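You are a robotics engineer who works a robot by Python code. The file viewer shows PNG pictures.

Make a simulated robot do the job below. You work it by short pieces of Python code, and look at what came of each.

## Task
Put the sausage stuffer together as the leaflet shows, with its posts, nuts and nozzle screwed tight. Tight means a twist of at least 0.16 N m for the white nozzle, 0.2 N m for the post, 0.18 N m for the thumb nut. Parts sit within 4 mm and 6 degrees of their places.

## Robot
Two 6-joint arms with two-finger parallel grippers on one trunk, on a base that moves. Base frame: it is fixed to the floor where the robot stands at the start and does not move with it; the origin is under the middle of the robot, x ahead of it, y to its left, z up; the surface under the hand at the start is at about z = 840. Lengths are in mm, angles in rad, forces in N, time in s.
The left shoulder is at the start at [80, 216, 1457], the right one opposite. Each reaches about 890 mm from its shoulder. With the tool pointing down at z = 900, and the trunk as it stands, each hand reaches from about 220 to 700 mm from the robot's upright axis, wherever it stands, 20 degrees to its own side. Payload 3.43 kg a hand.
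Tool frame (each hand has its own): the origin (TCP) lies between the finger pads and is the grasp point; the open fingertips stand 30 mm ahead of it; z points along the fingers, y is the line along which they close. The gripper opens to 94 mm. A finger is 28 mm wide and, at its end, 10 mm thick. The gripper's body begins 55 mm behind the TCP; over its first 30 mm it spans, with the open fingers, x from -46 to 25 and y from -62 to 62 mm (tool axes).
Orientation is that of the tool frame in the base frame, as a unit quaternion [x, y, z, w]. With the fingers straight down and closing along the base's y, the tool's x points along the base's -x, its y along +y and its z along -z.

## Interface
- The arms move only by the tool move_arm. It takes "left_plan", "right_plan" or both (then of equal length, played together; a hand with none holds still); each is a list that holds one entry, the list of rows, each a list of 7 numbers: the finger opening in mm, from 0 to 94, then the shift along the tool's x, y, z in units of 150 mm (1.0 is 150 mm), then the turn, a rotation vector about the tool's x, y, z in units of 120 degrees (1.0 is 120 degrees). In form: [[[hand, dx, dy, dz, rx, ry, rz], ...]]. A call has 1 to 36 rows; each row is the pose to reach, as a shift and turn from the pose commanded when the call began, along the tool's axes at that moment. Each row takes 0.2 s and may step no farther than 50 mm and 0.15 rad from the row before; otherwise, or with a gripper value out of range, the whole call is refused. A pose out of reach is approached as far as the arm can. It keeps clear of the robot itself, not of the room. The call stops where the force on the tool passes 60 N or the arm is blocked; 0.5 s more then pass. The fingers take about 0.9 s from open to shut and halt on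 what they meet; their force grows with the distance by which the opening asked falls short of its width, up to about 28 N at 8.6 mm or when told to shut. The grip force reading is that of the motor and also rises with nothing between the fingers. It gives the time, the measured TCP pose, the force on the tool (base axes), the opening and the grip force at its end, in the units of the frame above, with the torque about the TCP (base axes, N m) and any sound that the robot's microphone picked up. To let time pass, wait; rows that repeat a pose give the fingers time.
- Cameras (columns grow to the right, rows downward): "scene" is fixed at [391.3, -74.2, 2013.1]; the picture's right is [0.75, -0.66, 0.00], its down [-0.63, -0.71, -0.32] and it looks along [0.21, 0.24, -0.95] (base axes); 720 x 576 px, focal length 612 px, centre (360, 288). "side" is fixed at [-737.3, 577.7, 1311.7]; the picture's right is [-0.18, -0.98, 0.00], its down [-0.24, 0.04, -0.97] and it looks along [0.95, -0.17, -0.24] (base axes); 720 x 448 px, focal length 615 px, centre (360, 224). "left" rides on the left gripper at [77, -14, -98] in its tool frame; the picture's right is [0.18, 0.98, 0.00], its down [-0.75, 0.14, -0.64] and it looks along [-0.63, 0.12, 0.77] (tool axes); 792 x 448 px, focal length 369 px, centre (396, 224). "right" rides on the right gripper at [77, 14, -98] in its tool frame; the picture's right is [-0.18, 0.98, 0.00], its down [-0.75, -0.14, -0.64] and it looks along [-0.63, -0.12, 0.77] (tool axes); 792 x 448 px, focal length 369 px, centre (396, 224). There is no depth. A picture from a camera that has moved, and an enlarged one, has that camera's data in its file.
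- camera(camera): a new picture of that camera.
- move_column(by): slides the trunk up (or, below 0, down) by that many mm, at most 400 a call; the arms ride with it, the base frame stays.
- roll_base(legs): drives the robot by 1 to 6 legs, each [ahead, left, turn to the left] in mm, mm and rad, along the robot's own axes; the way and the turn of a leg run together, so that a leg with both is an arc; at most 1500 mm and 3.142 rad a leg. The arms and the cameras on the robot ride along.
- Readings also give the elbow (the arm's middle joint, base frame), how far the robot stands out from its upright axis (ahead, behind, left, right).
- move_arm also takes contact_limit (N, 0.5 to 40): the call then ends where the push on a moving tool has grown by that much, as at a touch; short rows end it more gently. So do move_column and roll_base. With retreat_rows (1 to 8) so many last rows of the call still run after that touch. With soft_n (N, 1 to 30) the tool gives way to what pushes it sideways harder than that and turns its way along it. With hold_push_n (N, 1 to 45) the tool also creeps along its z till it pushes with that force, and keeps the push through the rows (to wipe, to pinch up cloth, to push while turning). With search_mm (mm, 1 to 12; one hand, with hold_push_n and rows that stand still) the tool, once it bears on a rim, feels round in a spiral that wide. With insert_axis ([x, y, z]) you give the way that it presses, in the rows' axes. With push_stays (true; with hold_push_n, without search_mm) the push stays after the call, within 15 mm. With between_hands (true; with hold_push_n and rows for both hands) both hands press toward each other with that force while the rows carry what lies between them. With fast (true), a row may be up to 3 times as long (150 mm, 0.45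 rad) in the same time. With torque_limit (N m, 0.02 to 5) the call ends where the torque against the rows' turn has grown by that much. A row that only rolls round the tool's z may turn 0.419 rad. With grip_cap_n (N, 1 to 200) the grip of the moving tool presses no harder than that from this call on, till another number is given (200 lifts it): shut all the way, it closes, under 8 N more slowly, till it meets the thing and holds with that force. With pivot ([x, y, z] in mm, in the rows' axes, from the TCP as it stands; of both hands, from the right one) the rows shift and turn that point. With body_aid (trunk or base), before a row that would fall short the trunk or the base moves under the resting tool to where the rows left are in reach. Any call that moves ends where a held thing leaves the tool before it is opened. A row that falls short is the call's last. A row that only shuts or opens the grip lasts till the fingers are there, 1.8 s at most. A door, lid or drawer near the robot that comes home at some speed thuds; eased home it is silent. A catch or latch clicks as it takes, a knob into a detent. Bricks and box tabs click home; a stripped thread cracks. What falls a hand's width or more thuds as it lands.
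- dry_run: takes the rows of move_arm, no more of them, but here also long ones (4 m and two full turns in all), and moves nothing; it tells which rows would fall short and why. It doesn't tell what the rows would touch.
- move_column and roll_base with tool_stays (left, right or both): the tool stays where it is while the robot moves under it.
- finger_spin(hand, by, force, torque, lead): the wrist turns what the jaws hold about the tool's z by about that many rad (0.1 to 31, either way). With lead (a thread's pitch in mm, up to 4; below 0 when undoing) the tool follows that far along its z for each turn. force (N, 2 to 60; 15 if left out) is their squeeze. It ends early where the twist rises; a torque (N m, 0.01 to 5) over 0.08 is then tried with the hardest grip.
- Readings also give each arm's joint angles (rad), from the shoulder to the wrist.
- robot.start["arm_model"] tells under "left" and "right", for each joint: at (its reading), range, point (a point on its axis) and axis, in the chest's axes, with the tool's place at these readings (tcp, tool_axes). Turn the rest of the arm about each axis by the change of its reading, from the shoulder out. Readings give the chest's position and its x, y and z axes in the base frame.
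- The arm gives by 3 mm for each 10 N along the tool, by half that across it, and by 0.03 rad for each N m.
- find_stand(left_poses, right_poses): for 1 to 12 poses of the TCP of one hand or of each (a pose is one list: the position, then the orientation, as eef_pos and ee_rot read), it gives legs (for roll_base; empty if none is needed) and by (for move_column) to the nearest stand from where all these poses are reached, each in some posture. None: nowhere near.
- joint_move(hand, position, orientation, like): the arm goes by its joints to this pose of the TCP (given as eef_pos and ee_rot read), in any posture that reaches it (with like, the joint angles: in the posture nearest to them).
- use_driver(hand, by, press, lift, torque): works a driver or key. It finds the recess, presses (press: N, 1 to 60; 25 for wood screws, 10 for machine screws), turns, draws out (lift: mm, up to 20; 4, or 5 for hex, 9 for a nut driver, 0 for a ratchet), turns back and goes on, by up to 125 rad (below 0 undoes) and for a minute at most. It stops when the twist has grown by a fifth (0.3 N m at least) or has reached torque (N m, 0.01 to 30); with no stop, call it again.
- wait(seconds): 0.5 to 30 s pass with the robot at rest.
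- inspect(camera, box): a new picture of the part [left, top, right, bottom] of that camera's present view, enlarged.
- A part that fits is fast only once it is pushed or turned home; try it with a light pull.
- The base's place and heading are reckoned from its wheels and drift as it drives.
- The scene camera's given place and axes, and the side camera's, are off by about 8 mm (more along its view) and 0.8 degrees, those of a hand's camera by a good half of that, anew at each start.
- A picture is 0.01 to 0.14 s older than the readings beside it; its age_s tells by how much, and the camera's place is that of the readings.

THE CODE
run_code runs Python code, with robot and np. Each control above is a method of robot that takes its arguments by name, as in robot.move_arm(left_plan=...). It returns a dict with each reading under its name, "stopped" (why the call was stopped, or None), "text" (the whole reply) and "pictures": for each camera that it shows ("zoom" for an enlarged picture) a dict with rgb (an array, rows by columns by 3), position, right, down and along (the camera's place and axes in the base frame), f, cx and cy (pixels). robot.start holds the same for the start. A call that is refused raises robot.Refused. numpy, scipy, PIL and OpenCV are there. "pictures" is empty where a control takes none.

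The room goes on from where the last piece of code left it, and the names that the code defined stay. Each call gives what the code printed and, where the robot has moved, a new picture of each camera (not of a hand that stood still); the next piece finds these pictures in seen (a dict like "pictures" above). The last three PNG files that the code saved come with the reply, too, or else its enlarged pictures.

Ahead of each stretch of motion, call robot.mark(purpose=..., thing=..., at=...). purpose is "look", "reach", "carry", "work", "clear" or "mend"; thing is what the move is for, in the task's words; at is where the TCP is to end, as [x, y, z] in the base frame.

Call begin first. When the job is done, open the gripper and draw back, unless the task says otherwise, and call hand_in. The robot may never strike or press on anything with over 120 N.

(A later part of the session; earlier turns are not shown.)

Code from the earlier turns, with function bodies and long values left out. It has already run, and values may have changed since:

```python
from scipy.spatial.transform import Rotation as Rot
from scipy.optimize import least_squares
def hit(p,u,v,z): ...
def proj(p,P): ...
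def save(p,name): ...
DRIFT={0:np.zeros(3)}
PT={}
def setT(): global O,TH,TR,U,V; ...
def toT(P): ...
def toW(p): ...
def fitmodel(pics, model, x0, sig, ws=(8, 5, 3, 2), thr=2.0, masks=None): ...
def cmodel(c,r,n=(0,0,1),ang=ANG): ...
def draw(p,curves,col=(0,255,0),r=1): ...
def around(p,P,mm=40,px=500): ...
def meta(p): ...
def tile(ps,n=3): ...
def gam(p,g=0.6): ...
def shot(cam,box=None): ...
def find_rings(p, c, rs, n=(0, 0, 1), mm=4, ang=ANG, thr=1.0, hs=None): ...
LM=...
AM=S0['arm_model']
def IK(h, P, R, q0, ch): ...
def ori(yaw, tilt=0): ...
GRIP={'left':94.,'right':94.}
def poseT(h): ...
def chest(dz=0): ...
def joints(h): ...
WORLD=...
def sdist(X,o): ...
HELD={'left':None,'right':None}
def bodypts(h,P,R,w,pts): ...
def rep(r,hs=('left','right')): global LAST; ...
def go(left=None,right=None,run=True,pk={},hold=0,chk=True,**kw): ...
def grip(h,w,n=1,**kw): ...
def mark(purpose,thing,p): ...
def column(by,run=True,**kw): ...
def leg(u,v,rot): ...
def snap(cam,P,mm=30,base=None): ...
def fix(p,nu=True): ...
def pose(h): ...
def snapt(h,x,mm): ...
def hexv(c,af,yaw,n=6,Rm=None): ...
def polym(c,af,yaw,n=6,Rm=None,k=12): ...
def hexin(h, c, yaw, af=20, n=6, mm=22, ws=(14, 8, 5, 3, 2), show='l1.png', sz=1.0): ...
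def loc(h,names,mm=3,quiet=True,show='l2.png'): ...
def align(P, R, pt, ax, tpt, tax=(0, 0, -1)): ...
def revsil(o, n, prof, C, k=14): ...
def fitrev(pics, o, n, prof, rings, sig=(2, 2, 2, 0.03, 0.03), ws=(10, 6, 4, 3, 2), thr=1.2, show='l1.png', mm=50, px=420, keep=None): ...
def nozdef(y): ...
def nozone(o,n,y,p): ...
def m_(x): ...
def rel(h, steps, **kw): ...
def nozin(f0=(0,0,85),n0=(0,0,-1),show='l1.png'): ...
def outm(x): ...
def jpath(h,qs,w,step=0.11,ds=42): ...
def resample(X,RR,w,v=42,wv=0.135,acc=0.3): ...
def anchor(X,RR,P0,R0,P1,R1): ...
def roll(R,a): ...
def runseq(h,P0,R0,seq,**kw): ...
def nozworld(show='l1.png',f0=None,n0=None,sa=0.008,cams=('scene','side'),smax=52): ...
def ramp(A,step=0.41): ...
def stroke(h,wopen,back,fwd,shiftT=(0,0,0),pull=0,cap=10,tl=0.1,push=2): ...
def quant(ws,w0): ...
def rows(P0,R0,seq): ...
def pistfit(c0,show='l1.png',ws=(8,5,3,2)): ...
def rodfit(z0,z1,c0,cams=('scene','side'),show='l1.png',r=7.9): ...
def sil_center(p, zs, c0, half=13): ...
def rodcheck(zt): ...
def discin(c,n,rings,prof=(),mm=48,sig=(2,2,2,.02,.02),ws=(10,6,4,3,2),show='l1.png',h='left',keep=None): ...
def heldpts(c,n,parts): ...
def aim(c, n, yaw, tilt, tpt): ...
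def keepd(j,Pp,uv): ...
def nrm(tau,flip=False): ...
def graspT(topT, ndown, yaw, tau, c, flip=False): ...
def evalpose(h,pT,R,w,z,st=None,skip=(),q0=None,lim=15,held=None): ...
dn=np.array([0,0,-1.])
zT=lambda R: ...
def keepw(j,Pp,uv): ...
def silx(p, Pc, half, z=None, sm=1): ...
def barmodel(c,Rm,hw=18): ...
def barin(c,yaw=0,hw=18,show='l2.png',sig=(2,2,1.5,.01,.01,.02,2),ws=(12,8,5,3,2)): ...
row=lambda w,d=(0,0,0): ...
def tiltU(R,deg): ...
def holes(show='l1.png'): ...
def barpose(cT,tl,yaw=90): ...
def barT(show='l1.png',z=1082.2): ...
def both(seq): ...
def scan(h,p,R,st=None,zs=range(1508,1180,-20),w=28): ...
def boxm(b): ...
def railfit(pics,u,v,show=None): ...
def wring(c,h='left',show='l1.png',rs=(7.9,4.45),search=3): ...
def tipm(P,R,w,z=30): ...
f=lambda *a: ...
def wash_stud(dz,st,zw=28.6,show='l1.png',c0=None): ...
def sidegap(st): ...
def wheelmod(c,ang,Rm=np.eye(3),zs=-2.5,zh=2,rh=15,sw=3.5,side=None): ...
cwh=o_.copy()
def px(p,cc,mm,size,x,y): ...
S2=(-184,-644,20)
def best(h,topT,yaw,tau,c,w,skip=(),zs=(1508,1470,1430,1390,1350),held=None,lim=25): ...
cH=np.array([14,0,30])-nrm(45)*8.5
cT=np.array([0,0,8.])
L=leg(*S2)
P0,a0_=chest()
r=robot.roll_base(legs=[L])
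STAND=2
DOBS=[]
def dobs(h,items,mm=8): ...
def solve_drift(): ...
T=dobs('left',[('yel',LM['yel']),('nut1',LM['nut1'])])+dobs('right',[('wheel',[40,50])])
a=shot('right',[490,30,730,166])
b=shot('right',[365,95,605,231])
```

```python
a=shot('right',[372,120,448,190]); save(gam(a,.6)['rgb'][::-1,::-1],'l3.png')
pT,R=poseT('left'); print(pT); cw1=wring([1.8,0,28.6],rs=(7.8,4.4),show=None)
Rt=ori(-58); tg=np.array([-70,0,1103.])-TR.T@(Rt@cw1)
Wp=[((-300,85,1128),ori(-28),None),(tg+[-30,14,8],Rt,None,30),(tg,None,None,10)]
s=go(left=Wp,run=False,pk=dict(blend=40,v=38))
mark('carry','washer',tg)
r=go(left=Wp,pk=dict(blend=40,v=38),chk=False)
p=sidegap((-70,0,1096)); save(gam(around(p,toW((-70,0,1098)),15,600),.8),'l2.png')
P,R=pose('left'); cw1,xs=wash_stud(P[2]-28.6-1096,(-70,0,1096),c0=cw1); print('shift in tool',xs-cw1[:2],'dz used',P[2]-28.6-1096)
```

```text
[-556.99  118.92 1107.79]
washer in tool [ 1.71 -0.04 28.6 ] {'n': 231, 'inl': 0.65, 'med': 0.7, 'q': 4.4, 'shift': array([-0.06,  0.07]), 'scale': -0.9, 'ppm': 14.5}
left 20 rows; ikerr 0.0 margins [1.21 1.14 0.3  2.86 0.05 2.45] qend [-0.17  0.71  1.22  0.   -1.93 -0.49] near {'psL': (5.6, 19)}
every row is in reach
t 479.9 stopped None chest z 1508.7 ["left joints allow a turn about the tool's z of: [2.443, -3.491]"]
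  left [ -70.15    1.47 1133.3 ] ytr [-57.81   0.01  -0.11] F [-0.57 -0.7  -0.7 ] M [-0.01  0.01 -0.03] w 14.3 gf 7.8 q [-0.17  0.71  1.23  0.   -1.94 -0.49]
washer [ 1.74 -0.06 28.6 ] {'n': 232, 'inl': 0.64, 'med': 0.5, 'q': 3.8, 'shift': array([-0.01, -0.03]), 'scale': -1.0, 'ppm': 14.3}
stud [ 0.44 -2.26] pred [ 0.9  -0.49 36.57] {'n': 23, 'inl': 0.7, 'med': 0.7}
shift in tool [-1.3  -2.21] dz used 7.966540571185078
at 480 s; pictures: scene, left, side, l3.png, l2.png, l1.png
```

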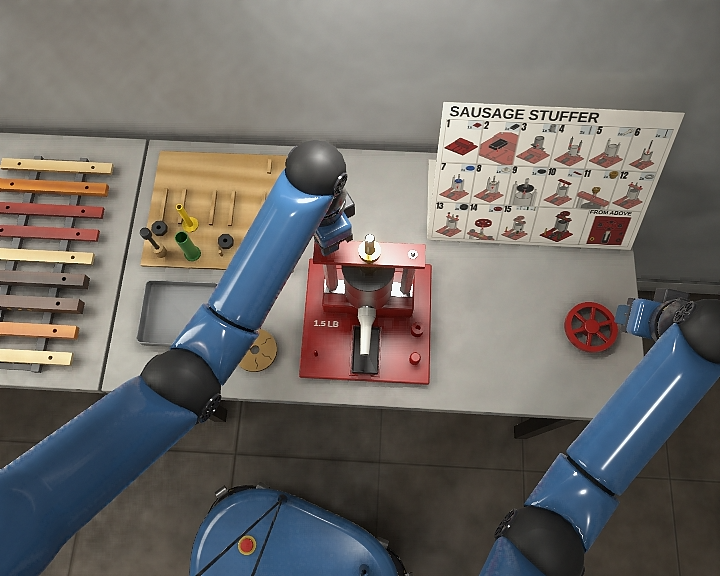

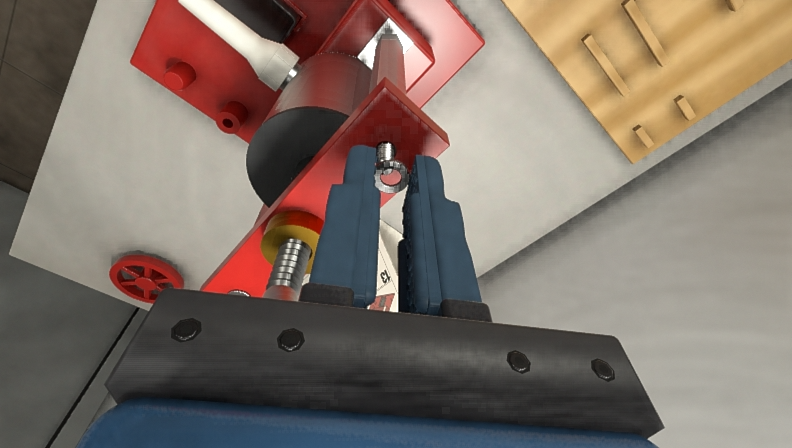

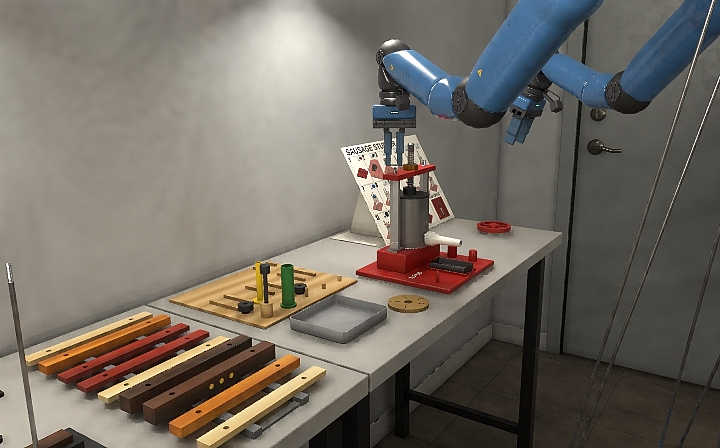

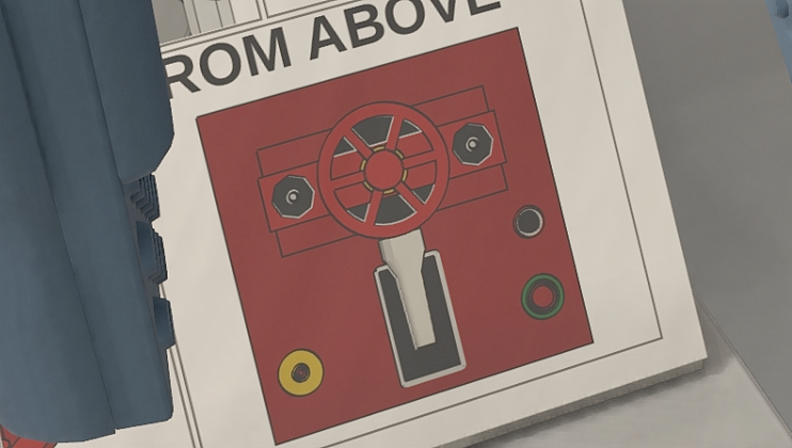

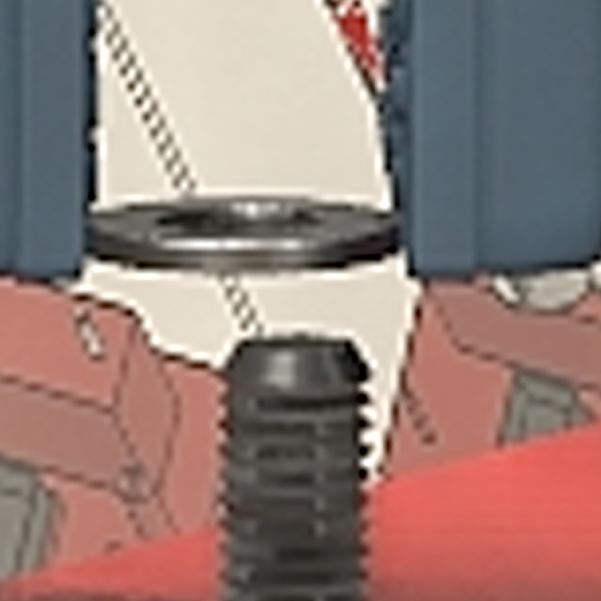

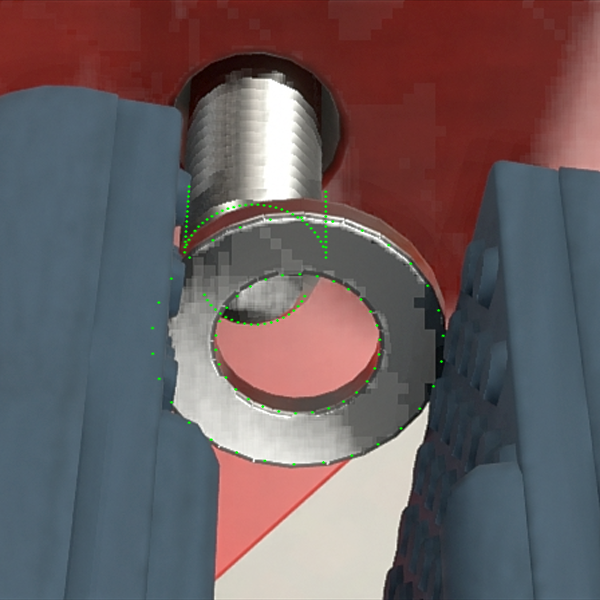

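```python
P,R=pose('left'); t=toT(P+R@np.array([-0.3,-2.3,2.5]))
r=go(left=[(t,None,None,2)],chk=False)
p=sidegap((-70,0,1096)); save(gam(around(p,toW((-70,0,1098)),12,600),.8),'l2.png')
cw1,xs=wash_stud(3.85,(-70,0,1096),c0=cw1); print('shift in tool',xs-cw1[:2])
```

```text
t 480.5 stopped None chest z 1508.7 ["left joints allow a turn about the tool's z of: [2.443, -3.491]"]
  left [ -70.46   -0.79 1129.5 ] ytr [-57.81   0.01  -0.11] F [ 0.14 -0.28  0.2 ] M [-0.01 -0.01  0.03] w 14.3 gf 8.0 q [-0.17  0.71  1.23  0.   -1.94 -0.48]
washer [ 1.83  0.1  28.6 ] {'n': 234, 'inl': 0.57, 'med': 0.9, 'q': 3.6, 'shift': array([ 0.17, -0.05]), 'scale': 0.3, 'ppm': 14.3}
stud [-1.08  0.32] pred [ 0.33  0.82 33.4 ] {'n': 25, 'inl': 0.28, 'med': 1.77}
shift in tool [-2.91  0.22]
at 481 s; pictures: scene, side, l2.png, l1.png
```

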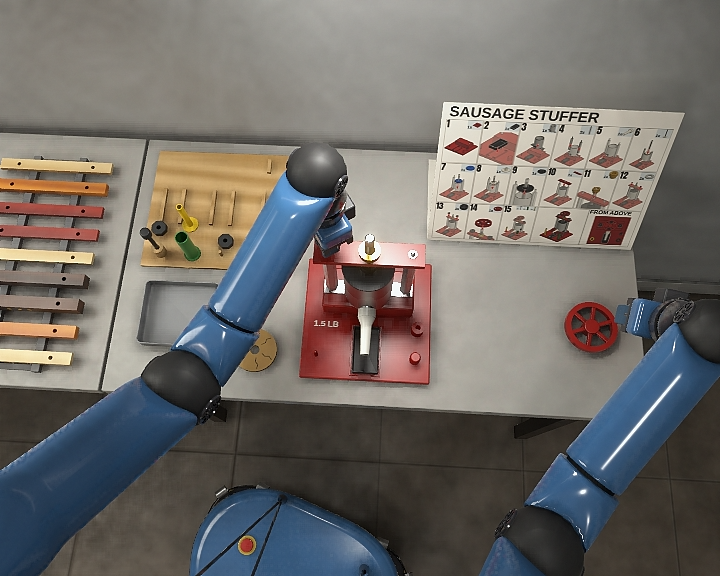

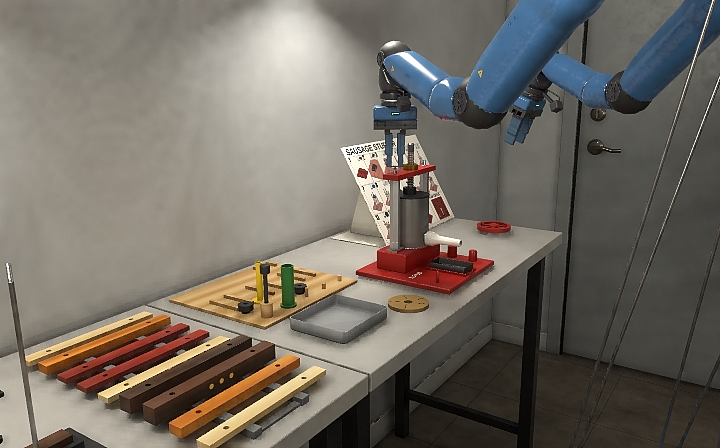

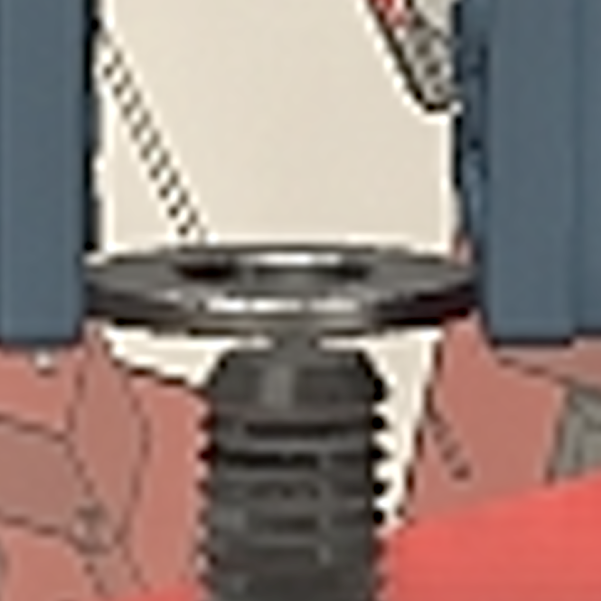

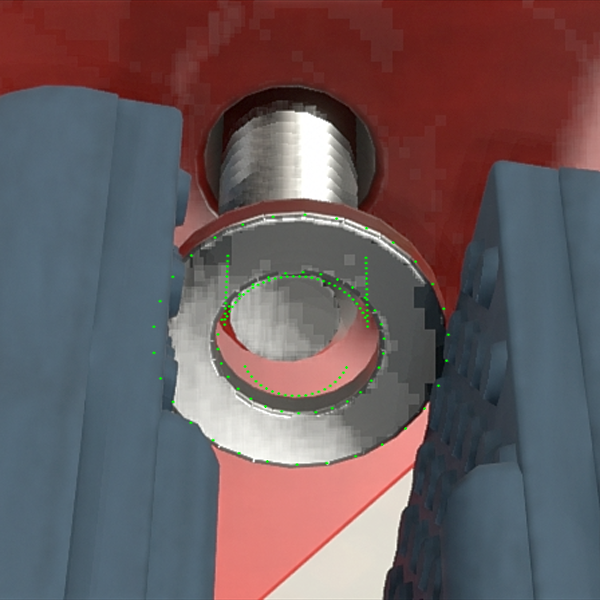

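```python
q=around(snapt('left',[2,0,32.6],16),np.array([2,0,32.6]),16,600)
xs=hit(q,285,313,28.6+3.4); print(xs, xs[:2]-[1.74,-0.05])
P,R=pose('left'); dd=np.r_[(xs[:2]-[1.74,-0.05]),0]; 
assert np.abs(dd).max()<1.2
t0=toT(P+R@dd); t=t0+[0,0,-15.6]
r=go(left=[(t0+[0,0,-0.8],None,None,1),(t0+[0,0,-6],None,None,1.5),(t,None,None,2.5)],chk=False,contact_limit=4)
p=sidegap((-70,0,1086)); save(gam(around(p,toW((-70,0,1088)),16,600),.8),'l2.png')
ph=snapt('left',[2,0,26],16); save(gam(around(ph,np.array([2,0,26.]),16,600),.8),'l1.png')
```

```text
[ 1.42 -0.71 32.  ] [-0.32 -0.66]
t 482.7 stopped None chest z 1508.7 ["left joints allow a turn about the tool's z of: [2.443, -3.491]"]
  left [ -68.75    0.46 1114.5 ] ytr [-57.81   0.01  -0.11] F [-0.49  0.5   0.  ] M [ 0.03 -0.03  0.04] w 14.4 gf 8.1 q [-0.17  0.7   1.2   0.   -1.9  -0.48]
at 483 s; pictures: scene, left, side, l2.png, l1.png
```

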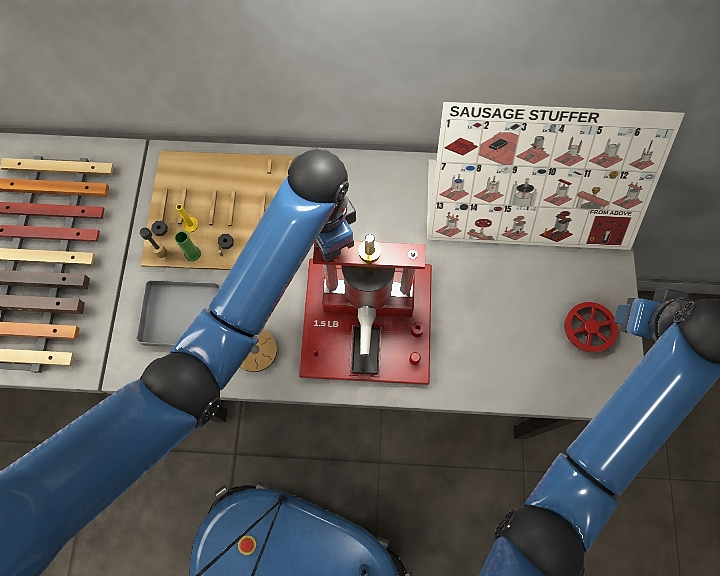

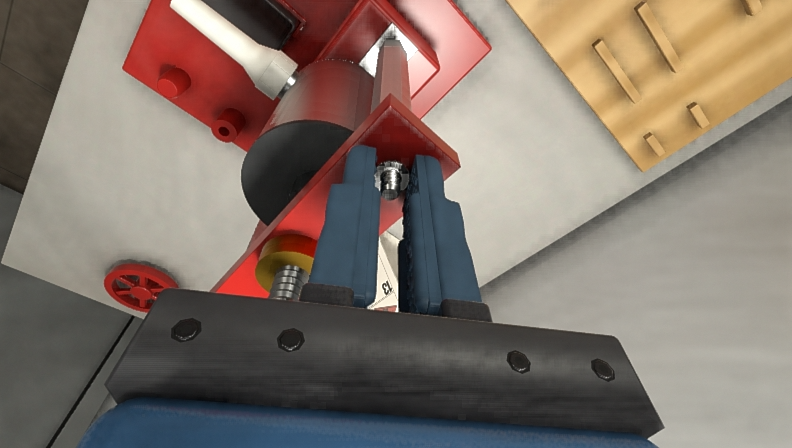

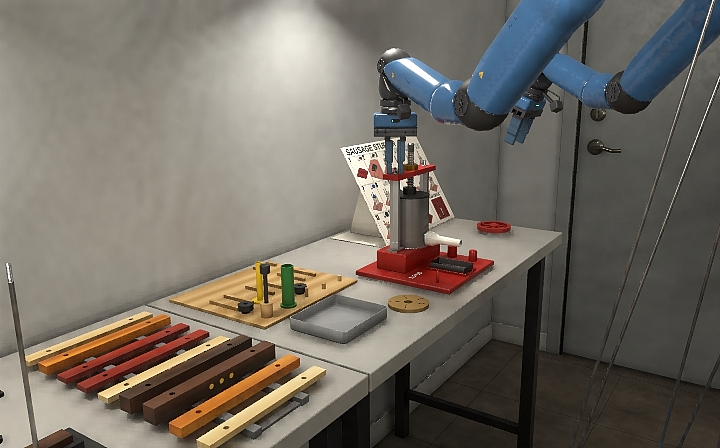

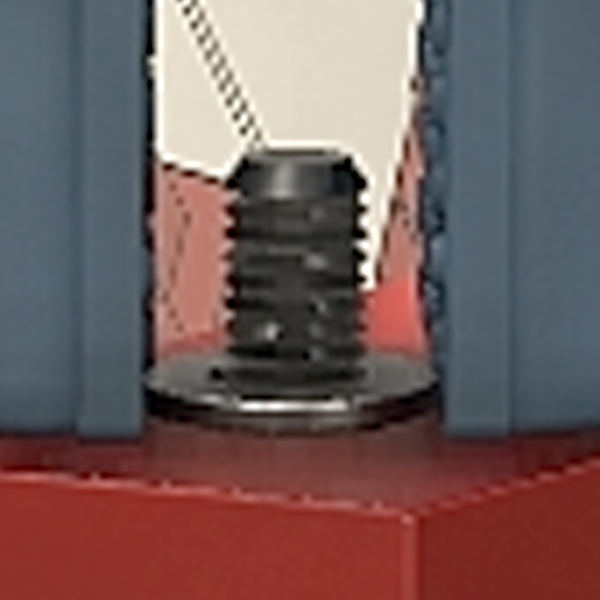

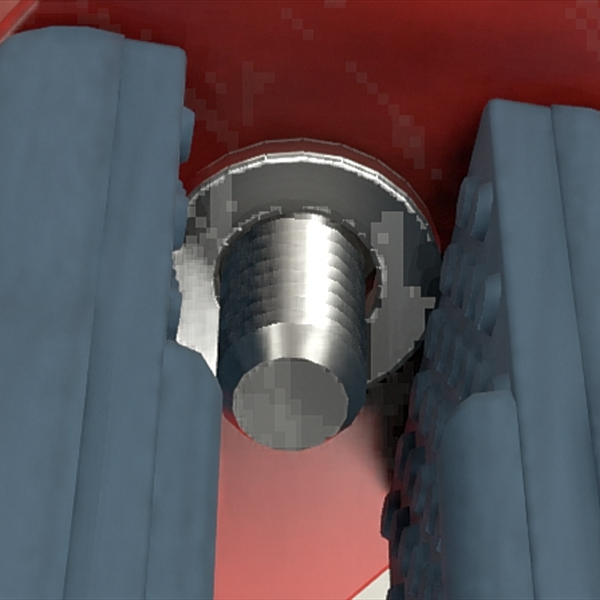

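```python
pT,R=poseT('left')
mark('clear','washer',pT)
r=grip('left',27)
T=[]; NUT={}
for n_ in('nut1','nut2'):
    p=fix(snap('scene',PT[n_],30)); best_=None
    for y0 in np.radians([0,11,22,33]):
        def mod(x): 
            c=PT[n_]+[x[0],x[1],0]; M=[polym(c,29.6+x[3],y0+x[2],8),cmodel(c,4.45)]; return np.vstack([m[0] for m in M]),np.vstack([m[1] for m in M])
        x,i=fitmodel([p],mod,np.zeros(4),(1,1,.15,1),(6,4,3,2),1.0)
        if best_ is None or i['inl']*i['n']>best_[0]: best_=(i['inl']*i['n'],x,y0,i,mod(x)[0])
    _,x,y0,i,Pm=best_; v=hexv(PT[n_],29.6,y0+x[2],8,None); e=toT(v[0]+v[1])/1-toT(2*PT[n_])  
    m=(v[0]+v[1])/2-PT[n_]; an=np.degrees(np.arctan2(m@V,m@U)); NUT[n_]=(an+22.5)%45-22.5
    print(n_,toT(PT[n_]+[x[0],x[1],0]),'af',29.6+x[3],'flat normal from U',NUT[n_],i); T.append(draw(gam(around(p,PT[n_],24,400)),[Pm],r=.7))
    T.append(gam(around(fix(snap('side',PT[n_],30)),PT[n_]-[0,0,8],24,400)))
save(tile(T,4),'l1.png')
```

```text
t 483.5 stopped None chest z 1508.7 ["left joints allow a turn about the tool's z of: [2.443, -3.491]"]
  left [ -68.33    0.17 1114.6 ] ytr [-57.81   0.01  -0.11] F [-0.43 -0.56 -0.2 ] M [-0.01  0.01 -0.03] w 26.3 gf 0.1 q [-0.18  0.7   1.2   0.   -1.9  -0.48]
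nut1 [-439.23  121.91  863.75] af 29.67413639135215 flat normal from U 0.2589874891770023 {'n': 216, 'inl': 0.8, 'med': 0.34}
nut2 [-298.49  100.    863.77] af 29.30704532233339 flat normal from U 0.6193548560142688 {'n': 216, 'inl': 0.92, 'med': 0.26}
at 484 s; pictures: scene, left, side, l1.png
```

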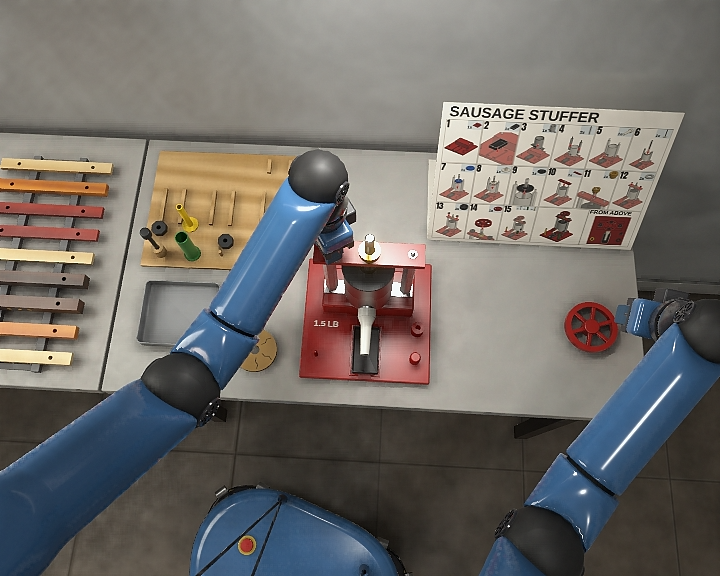

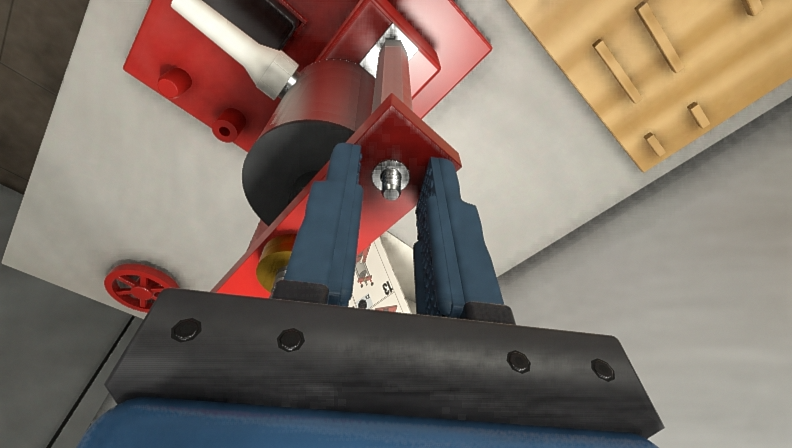

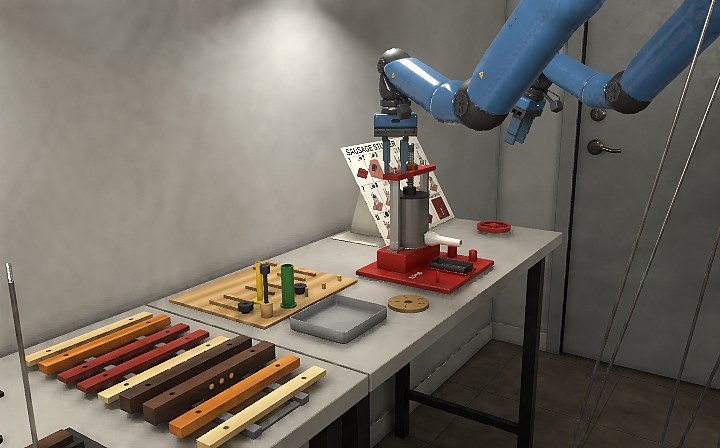

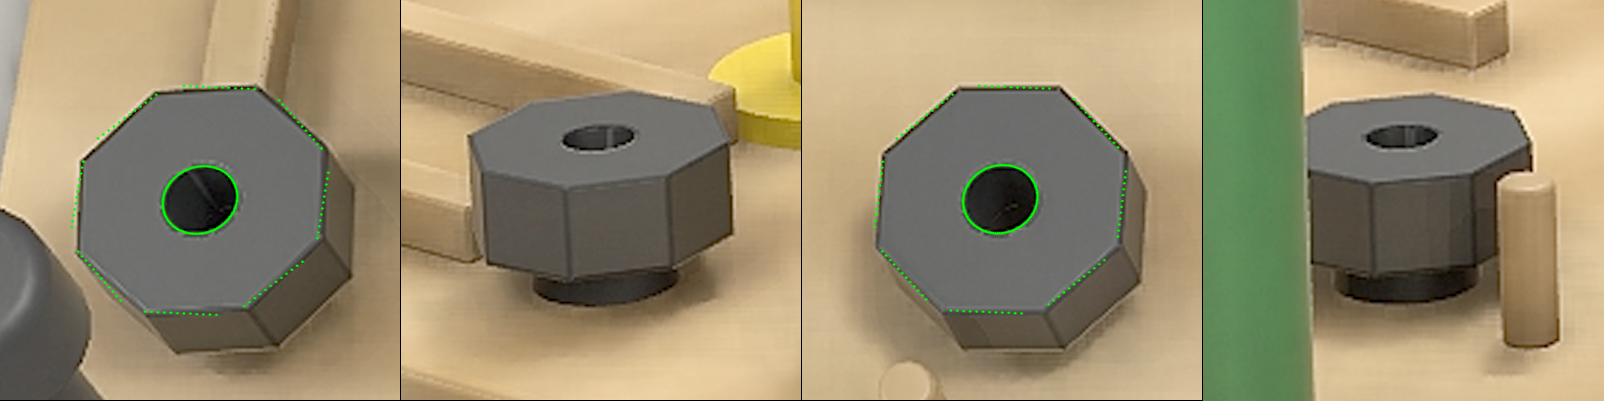

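```python
for n_ in('nut1','nut2'):
    p=fix(snap('scene',PT[n_],30))
    def mod(x): 
        c=PT[n_]+[x[0],x[1],0]; M=[polym(c,29.6+x[3],x[2],8),cmodel(c,4.45)]; return np.vstack([m[0] for m in M]),np.vstack([m[1] for m in M])
    x,i=fitmodel([p],mod,np.array([0,0,3.,0]),(1,1,10,1),(6,4,3,2),1.0); NUT[n_]=x[2]; print(n_,x,i)
pT,R=poseT('left'); DZ=-165; preN=np.r_[toT(PT['nut1'])[:2],904]; RN=ori(NUT['nut1'])
print(evalpose('left',preN-[0,0,21],RN,42,1508.7+DZ,lim=30))
Wp=[(pT+[0,0,23],None,None,12),((-150,35,1135),ori(-48),34),((-330,105,1105),ori(-15),42),(preN-[0,0,DZ],RN,42)]
s=go(left=Wp,run=False,pk=dict(blend=35))
mark('reach','thumb nut',preN)
r=go(left=Wp,pk=dict(blend=35),chk=False)
r=column(DZ)
P,R=pose('left'); c0=R.T@(PT['nut1']-P); print(c0)
xn=hexin('left',c0,0,af=29.6,n=8,mm=24)
```

```text
nut1 [-0.06  0.1   7.55 -0.38] {'n': 216, 'inl': 0.92, 'med': 0.29}
nut2 [-0.08  0.11  3.33 -0.31] {'n': 216, 'inl': 1.0, 'med': 0.28}
(np.float64(0.0), np.float64(0.29), array([ 0.48,  0.93,  0.54,  0.  , -1.47, -0.  ]), {'table': 14.7, 'board': 8.0, 'tamp': 13.6, 'grn': 23.9, 'yel': 6.9, 'yelf': 15.2, 'nut1': 4.0, 'rail4': 8.3, 'rail5': 10.1})
left 15 rows; ikerr 0.0 margins [1.38 1.26 0.41 2.86 0.05 2.52] qend [ 0.48  0.9   0.66  0.   -1.56 -0.  ] near {'psL': (7.7, 0), 'bar': (7.9, 0)}
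every row is in reach
t 487.4 stopped None chest z 1508.7 ["left joints allow a turn about the tool's z of: [2.967, -2.967]"]
  left [-438.29  123.35 1068.4 ] ytr [ 7.2   0.36 -0.31] F [-0.28  0.   -0.3 ] M [-0.02 -0.02  0.01] w 42.5 gf 0.1 q [ 0.48  0.9   0.67  0.01 -1.57 -0.01]
left 6 rows; ikerr 0.0 margins [1.38 1.26 0.4  2.86 0.45 2.99] qend [ 0.48  0.9   0.65  0.01 -1.55 -0.01] near {'nut1': (9.0, 5)}
right 6 rows; ikerr 0.0 margins [1.57 1.44 0.93 2.71 0.42 2.57] qend [ 0.29  0.73  1.18  0.16 -1.59 -0.43] near {}
t 490.1 stopped None chest z 1343.4 []
  left [-437.09  123.12  905.2 ] ytr [ 7.2   0.36 -0.31] F [ 0.49 -0.5   0.9 ] M [-0.03  0.    0.  ] w 42.5 gf 0.1 q [ 0.48  0.9   0.67  0.01 -1.56 -0.01]
  right [ 410.81 -109.9   977.7 ] ytr [-10.62  20.44   0.03] F [0.01 0.71 0.2 ] M [-0.01  0.    0.01] w 39.7 gf 0.0 q [ 0.29  0.73  1.18  0.16 -1.58 -0.43]
[ 1.17  2.91 40.25]
hex [ 1.36  3.14 40.15 30.3   0.21] {'n': 39, 'inl': 0.92, 'med': 0.21}
at 490 s; pictures: scene, right, left, side, l1.png
```

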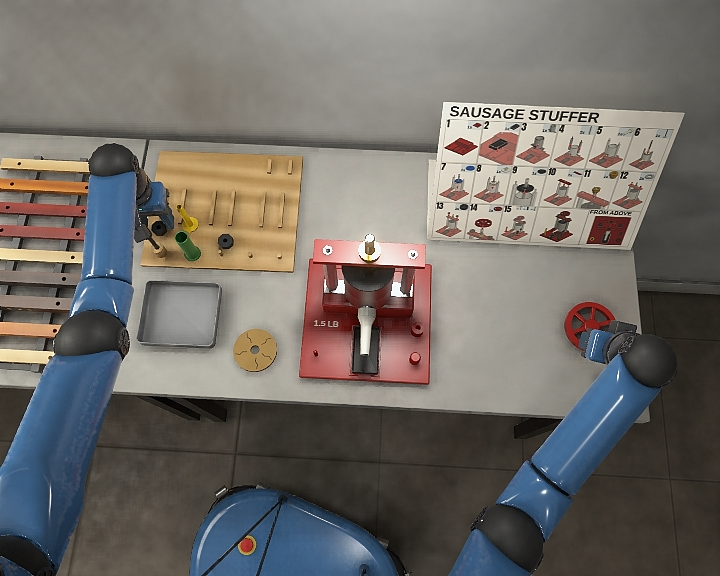

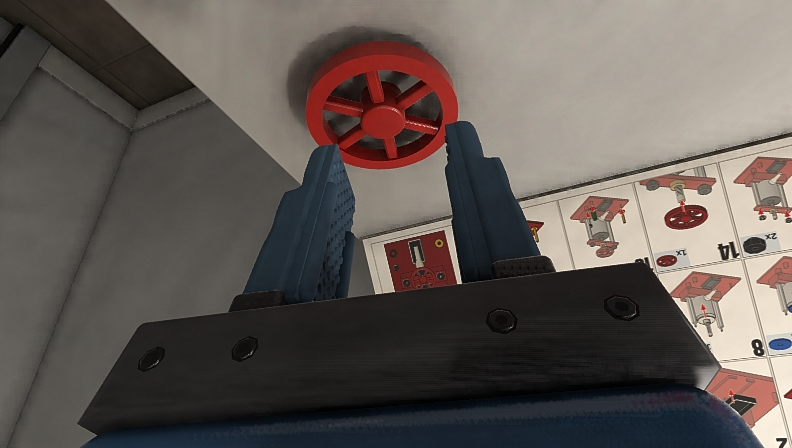

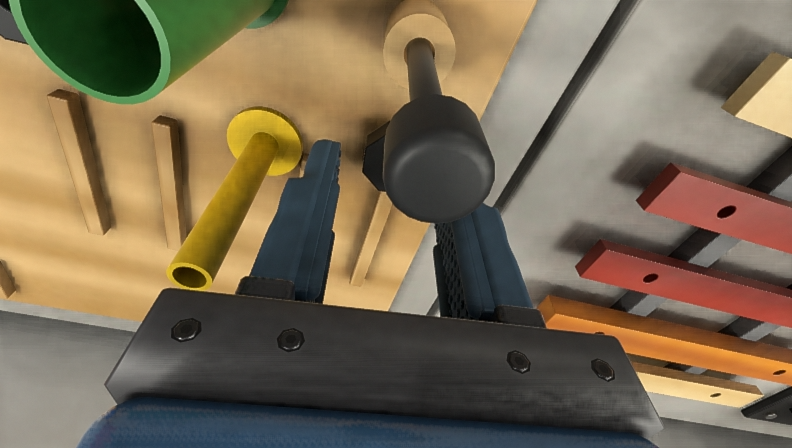

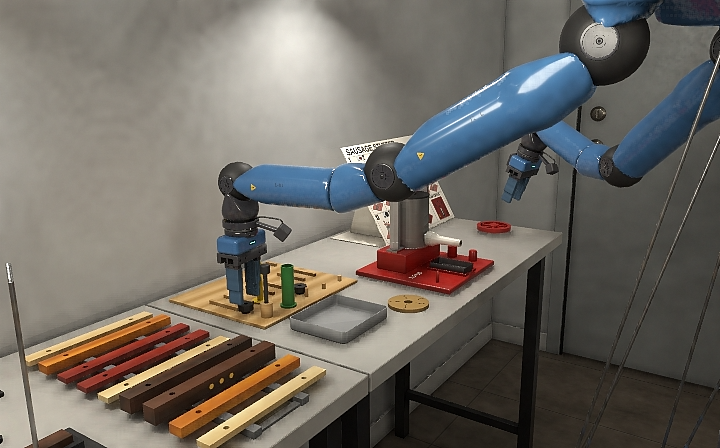

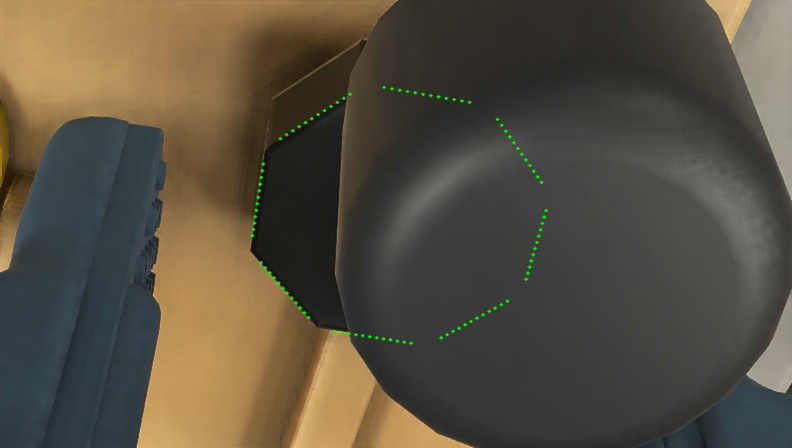

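```python
Pl,Rl=loc('left',['yel','grn'],show=None); print('nut in tool',Rl.T@(PT['nut1']-Pl))
TP1=fix(shot('left',[300,0,700,226])); YP1=fix(shot('left',[110,90,480,300]))
P,R=pose('left'); c0=R.T@(PT['nut1']-P); dd=np.array([(c0[0]+1.3)/2,(c0[1]+2.8)/2,c0[2]-19.2]); t0=toT(P+R@(dd*[1,1,0])); t=t0+[0,0,-dd[2]]
mark('reach','thumb nut',t)
r=go(left=[(t0+[0,0,-7],None,None,4),(t,None,None,4)],contact_limit=4)
P,R=pose('left'); c0=R.T@(PT['nut1']-P); print(c0)
p=fix(snap('side',PT['nut1'],35)); save(gam(around(p,PT['nut1'],32,600),.8),'l2.png')
```

```text
loc ['yel', 'grn'] err mm [-0.  0.  0. -0.] -> [-436.63  123.49  903.35] [ 7.28  0.26 -0.38]
nut in tool [ 1.42  2.96 39.58]
left 6 rows; ikerr 0.0 margins [1.38 1.24 0.31 2.86 0.46 2.99] qend [ 0.48  0.92  0.56  0.01 -1.47 -0.01] near {'tamp': (13.3, 5), 'nut1': (4.0, 5), 'rail4': (8.4, 5), 'rail5': (10.1, 5), 'board': (7.7, 5), 'yel': (7.4, 5), 'table': (14.4, 5)}
t 491.6 stopped None chest z 1343.3 ["left joints allow a turn about the tool's z of: [2.967, -2.967]"]
  left [-440.16  120.83  883.4 ] ytr [ 7.2   0.36 -0.31] F [-0.28  0.43  0.5 ] M [0.   0.04 0.  ] w 42.5 gf 0.1 q [ 0.48  0.91  0.58  0.01 -1.48 -0.01]
[-0.99 -0.21 19.54]
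at 492 s; pictures: scene, left, side, l2.png
```

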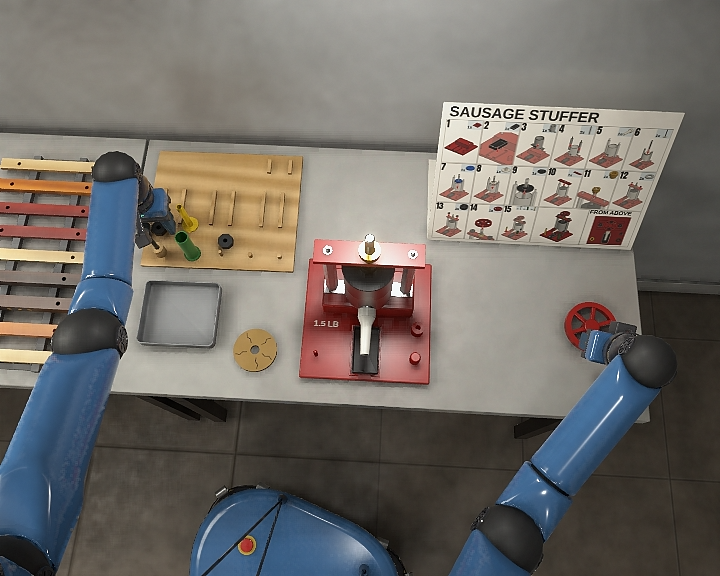

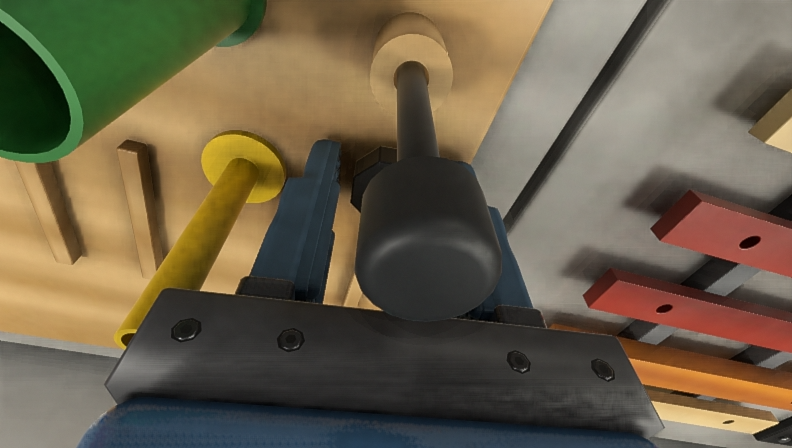

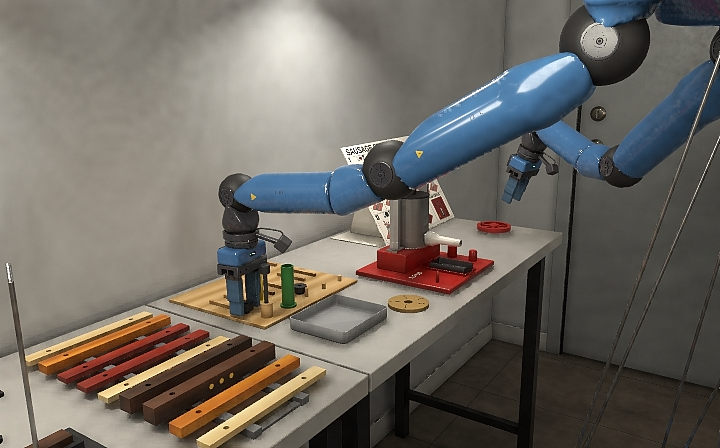

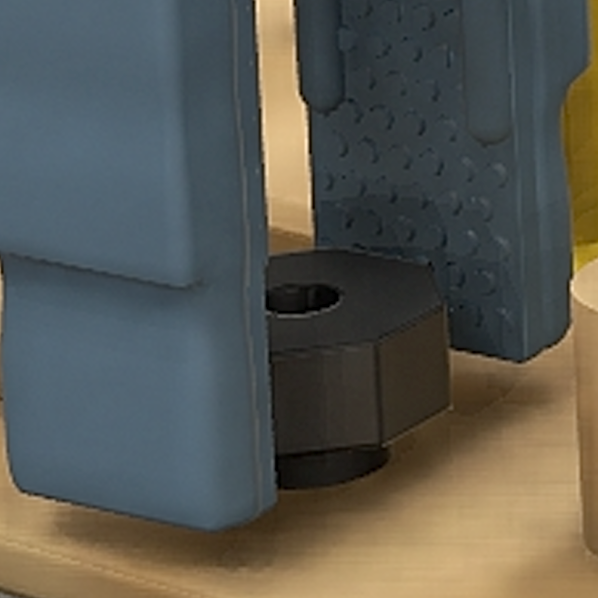

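```python
def nutin(c,yaw=0,keep=None,show='l1.png',sz=.3,hole=True):
    p=snapt('left',c,24)
    def m(x):
        M=[polym(x[:3],29.5,x[3],8,np.eye(3))]+([cmodel(x[:3],4.45)] if hole else []); return np.vstack([q[0] for q in M]),np.vstack([q[1] for q in M])
    x,i=fitmodel([p],m,np.r_[c,yaw],[2,2,sz,5],ws=(14,8,5,3,2),thr=.8,masks=[keep]); print('nut in tool',x,i)
    if show: save(draw(gam(p),[m(x)[0]],r=.8),show)
    return x
x=nutin(np.array([-.5,0,19.5]),keep=lambda P,uv:(P[:,1]<-7.5)|((P[:,0]>12)&(P[:,1]<-2)),hole=False,sz=.05)
```

```text
nut in tool [-0.43 -0.46 19.49  0.08] {'n': 40, 'inl': 0.78, 'med': 0.23}
at 492 s; pictures: l1.png
```

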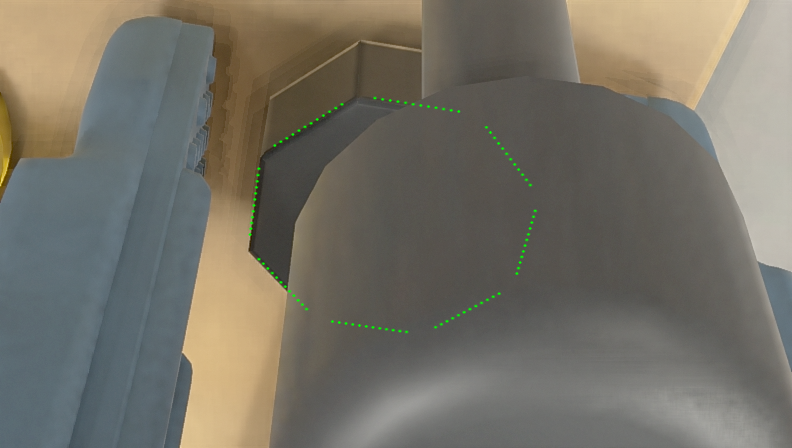

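```python
r=rel('left',[(42,-0.3,-0.3,0,0,0,0),(15,-0.3,-0.3,0,0,0,0)],grip_cap_n=7)
r=grip('left',15,grip_cap_n=16)
WORLD.pop('nut1',None)
mark('carry','thumb nut',(-70,0,1138))
r=column(165)
xn=nutin(np.array([-.3,0,19.5]),sz=.5); cn=xn[:3]
HELD['left']=heldpts(cn,np.array([0,0,1.]),[(16,0,12),(8.5,12,18)])
Rt=ori(122); tg=np.array([-70,0,1119.5])-TR.T@(Rt@cn); pT,R=poseT('left')
Wp=[((-300,90,1115),ori(55),None),(tg+[-50,16,5],ori(112),None,30),(tg,Rt,None,12)]
s=go(left=Wp,run=False,pk=dict(blend=40,v=38))
```

```text
t 493.3 stopped None chest z 1343.3 ["left joints allow a turn about the tool's z of: [2.967, -2.967]"]
  left [-439.93  122.45  883.3 ] ytr [ 7.2   0.36 -0.31] F [0.5  0.63 0.8 ] M [-0.   -0.03  0.  ] w 29.4 gf 8.2 q [ 0.48  0.92  0.55  0.01 -1.47 -0.01]
t 493.8 stopped None chest z 1343.3 ["left joints allow a turn about the tool's z of: [2.967, -2.967]"]
  left [-439.93  122.45  883.3 ] ytr [ 7.2   0.26 -0.26] F [-0.85 -0.13  1.1 ] M [-0.04  0.02 -0.03] w 29.2 gf 16.3 q [ 0.48  0.92  0.55  0.01 -1.47 -0.01]
left 6 rows; ikerr 0.0 margins [1.38 1.24 0.3  2.86 0.54 2.99] qend [ 0.48  0.93  0.55  0.   -1.47 -0.01] near {}
right 6 rows; ikerr 0.0 margins [1.57 1.43 0.92 2.71 0.43 2.57] qend [ 0.3   0.73  1.17  0.16 -1.58 -0.43] near {}
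t 496.3 stopped None chest z 1507.5 []
  left [-441.14  121.84 1047.1 ] ytr [ 7.2   0.26 -0.26] F [ 1.41 -0.72 -0.2 ] M [-0.03  0.    0.01] w 29.0 gf 16.3 q [ 0.48  0.92  0.56  0.01 -1.48 -0.01]
  right [ 411.32 -108.85 1140.4 ] ytr [-10.62  20.44   0.03] F [ 0.35  0.07 -0.4 ] M [-0.01  0.    0.02] w 39.7 gf 0.0 q [ 0.29  0.73  1.18  0.16 -1.58 -0.43]
nut in tool [ 0.14  0.24 19.6   0.67] {'n': 215, 'inl': 0.78, 'med': 0.49}
left 21 rows; ikerr 0.0 margins [1.39 1.26 0.34 2.86 0.02 0.35] qend [-0.17  0.72  1.24  0.   -1.96  2.65] near {'psL': (6.1, 19)}
every row is in reach
at 496 s; pictures: scene, right, left, side, l1.png
```

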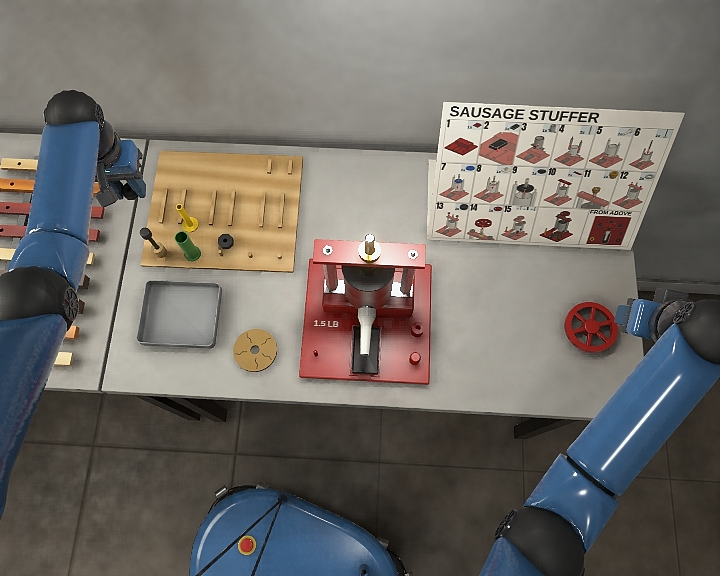

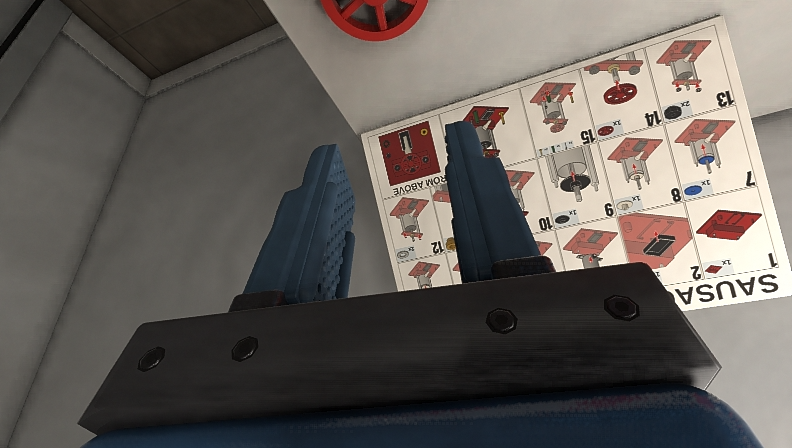

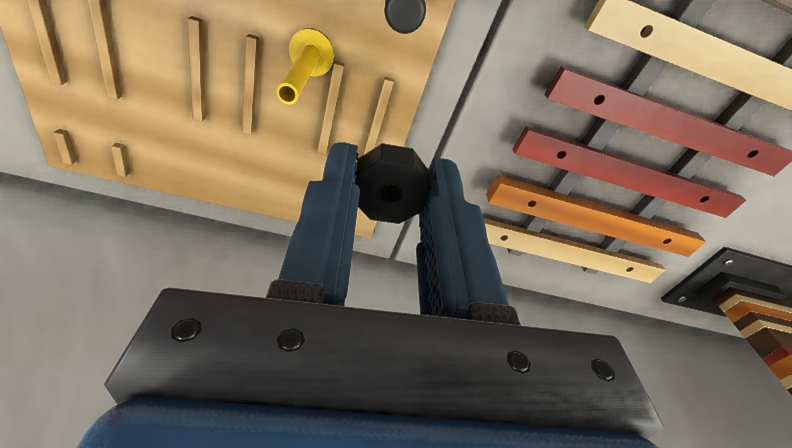

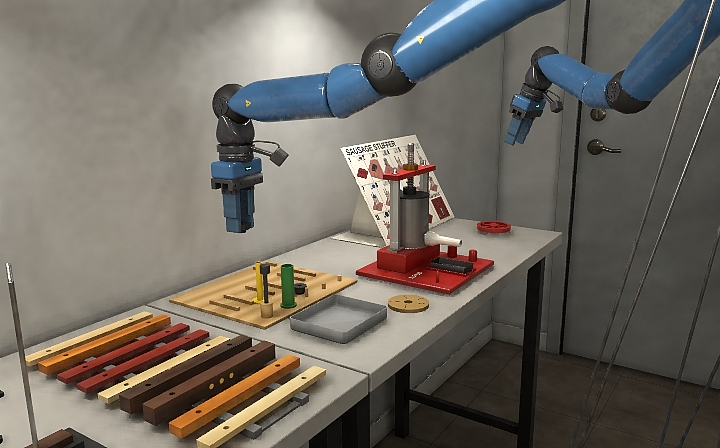

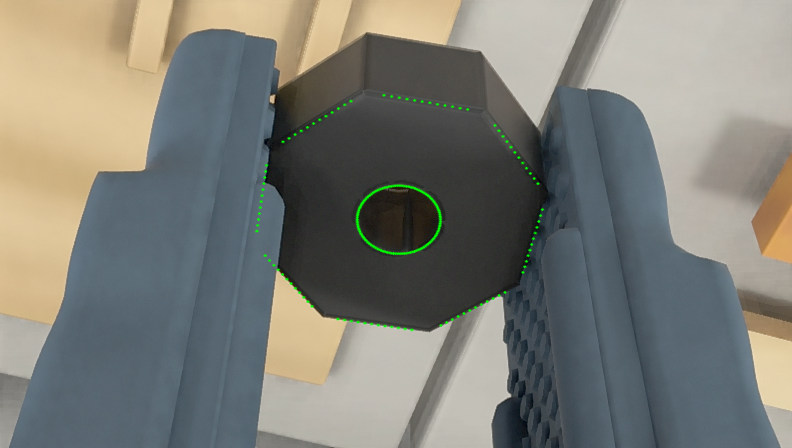

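```python
Wp=[((-290,100,1112),ori(55),None),(tg+[-42,30,4],ori(112),None,30),(tg,Rt,None,12)]
s=go(left=Wp,run=False,pk=dict(blend=40,v=38))
r=go(left=Wp,pk=dict(blend=40,v=38),chk=False)
xn=nutin(cn,sz=.3,show=None); cn=xn[:3]
P,R=pose('left'); print('nut by readings',toT(P+R@cn))
p=sidegap((-70,0,1100)); save(gam(around(p,toW((-70,0,1100)),20,600),.7),'l2.png')
ph=snapt('left',[5,0,45],36); save(gam(ph,.8),'l1.png')
```

```text
left 21 rows; ikerr 0.0 margins [1.39 1.26 0.34 2.86 0.05 0.35] qend [-0.17  0.72  1.24  0.   -1.96  2.65] near {'psL': (6.0, 19)}
every row is in reach
t 501.0 stopped None chest z 1507.6 ["left joints allow a turn about the tool's z of: [5.585, -0.349]"]
  left [ -69.67    0.54 1139.2 ] ytr [122.19   0.24  -0.09] F [ 0.28 -0.57  0.1 ] M [-0.   -0.04  0.02] w 29.0 gf 16.6 q [-0.18  0.72  1.24 -0.   -1.96  2.65]
nut in tool [-0.25  0.3  20.14  0.38] {'n': 216, 'inl': 0.79, 'med': 0.52}
nut by readings [ -69.49   -0.01 1118.84]
at 501 s; pictures: scene, left, side, l2.png, l1.png
```

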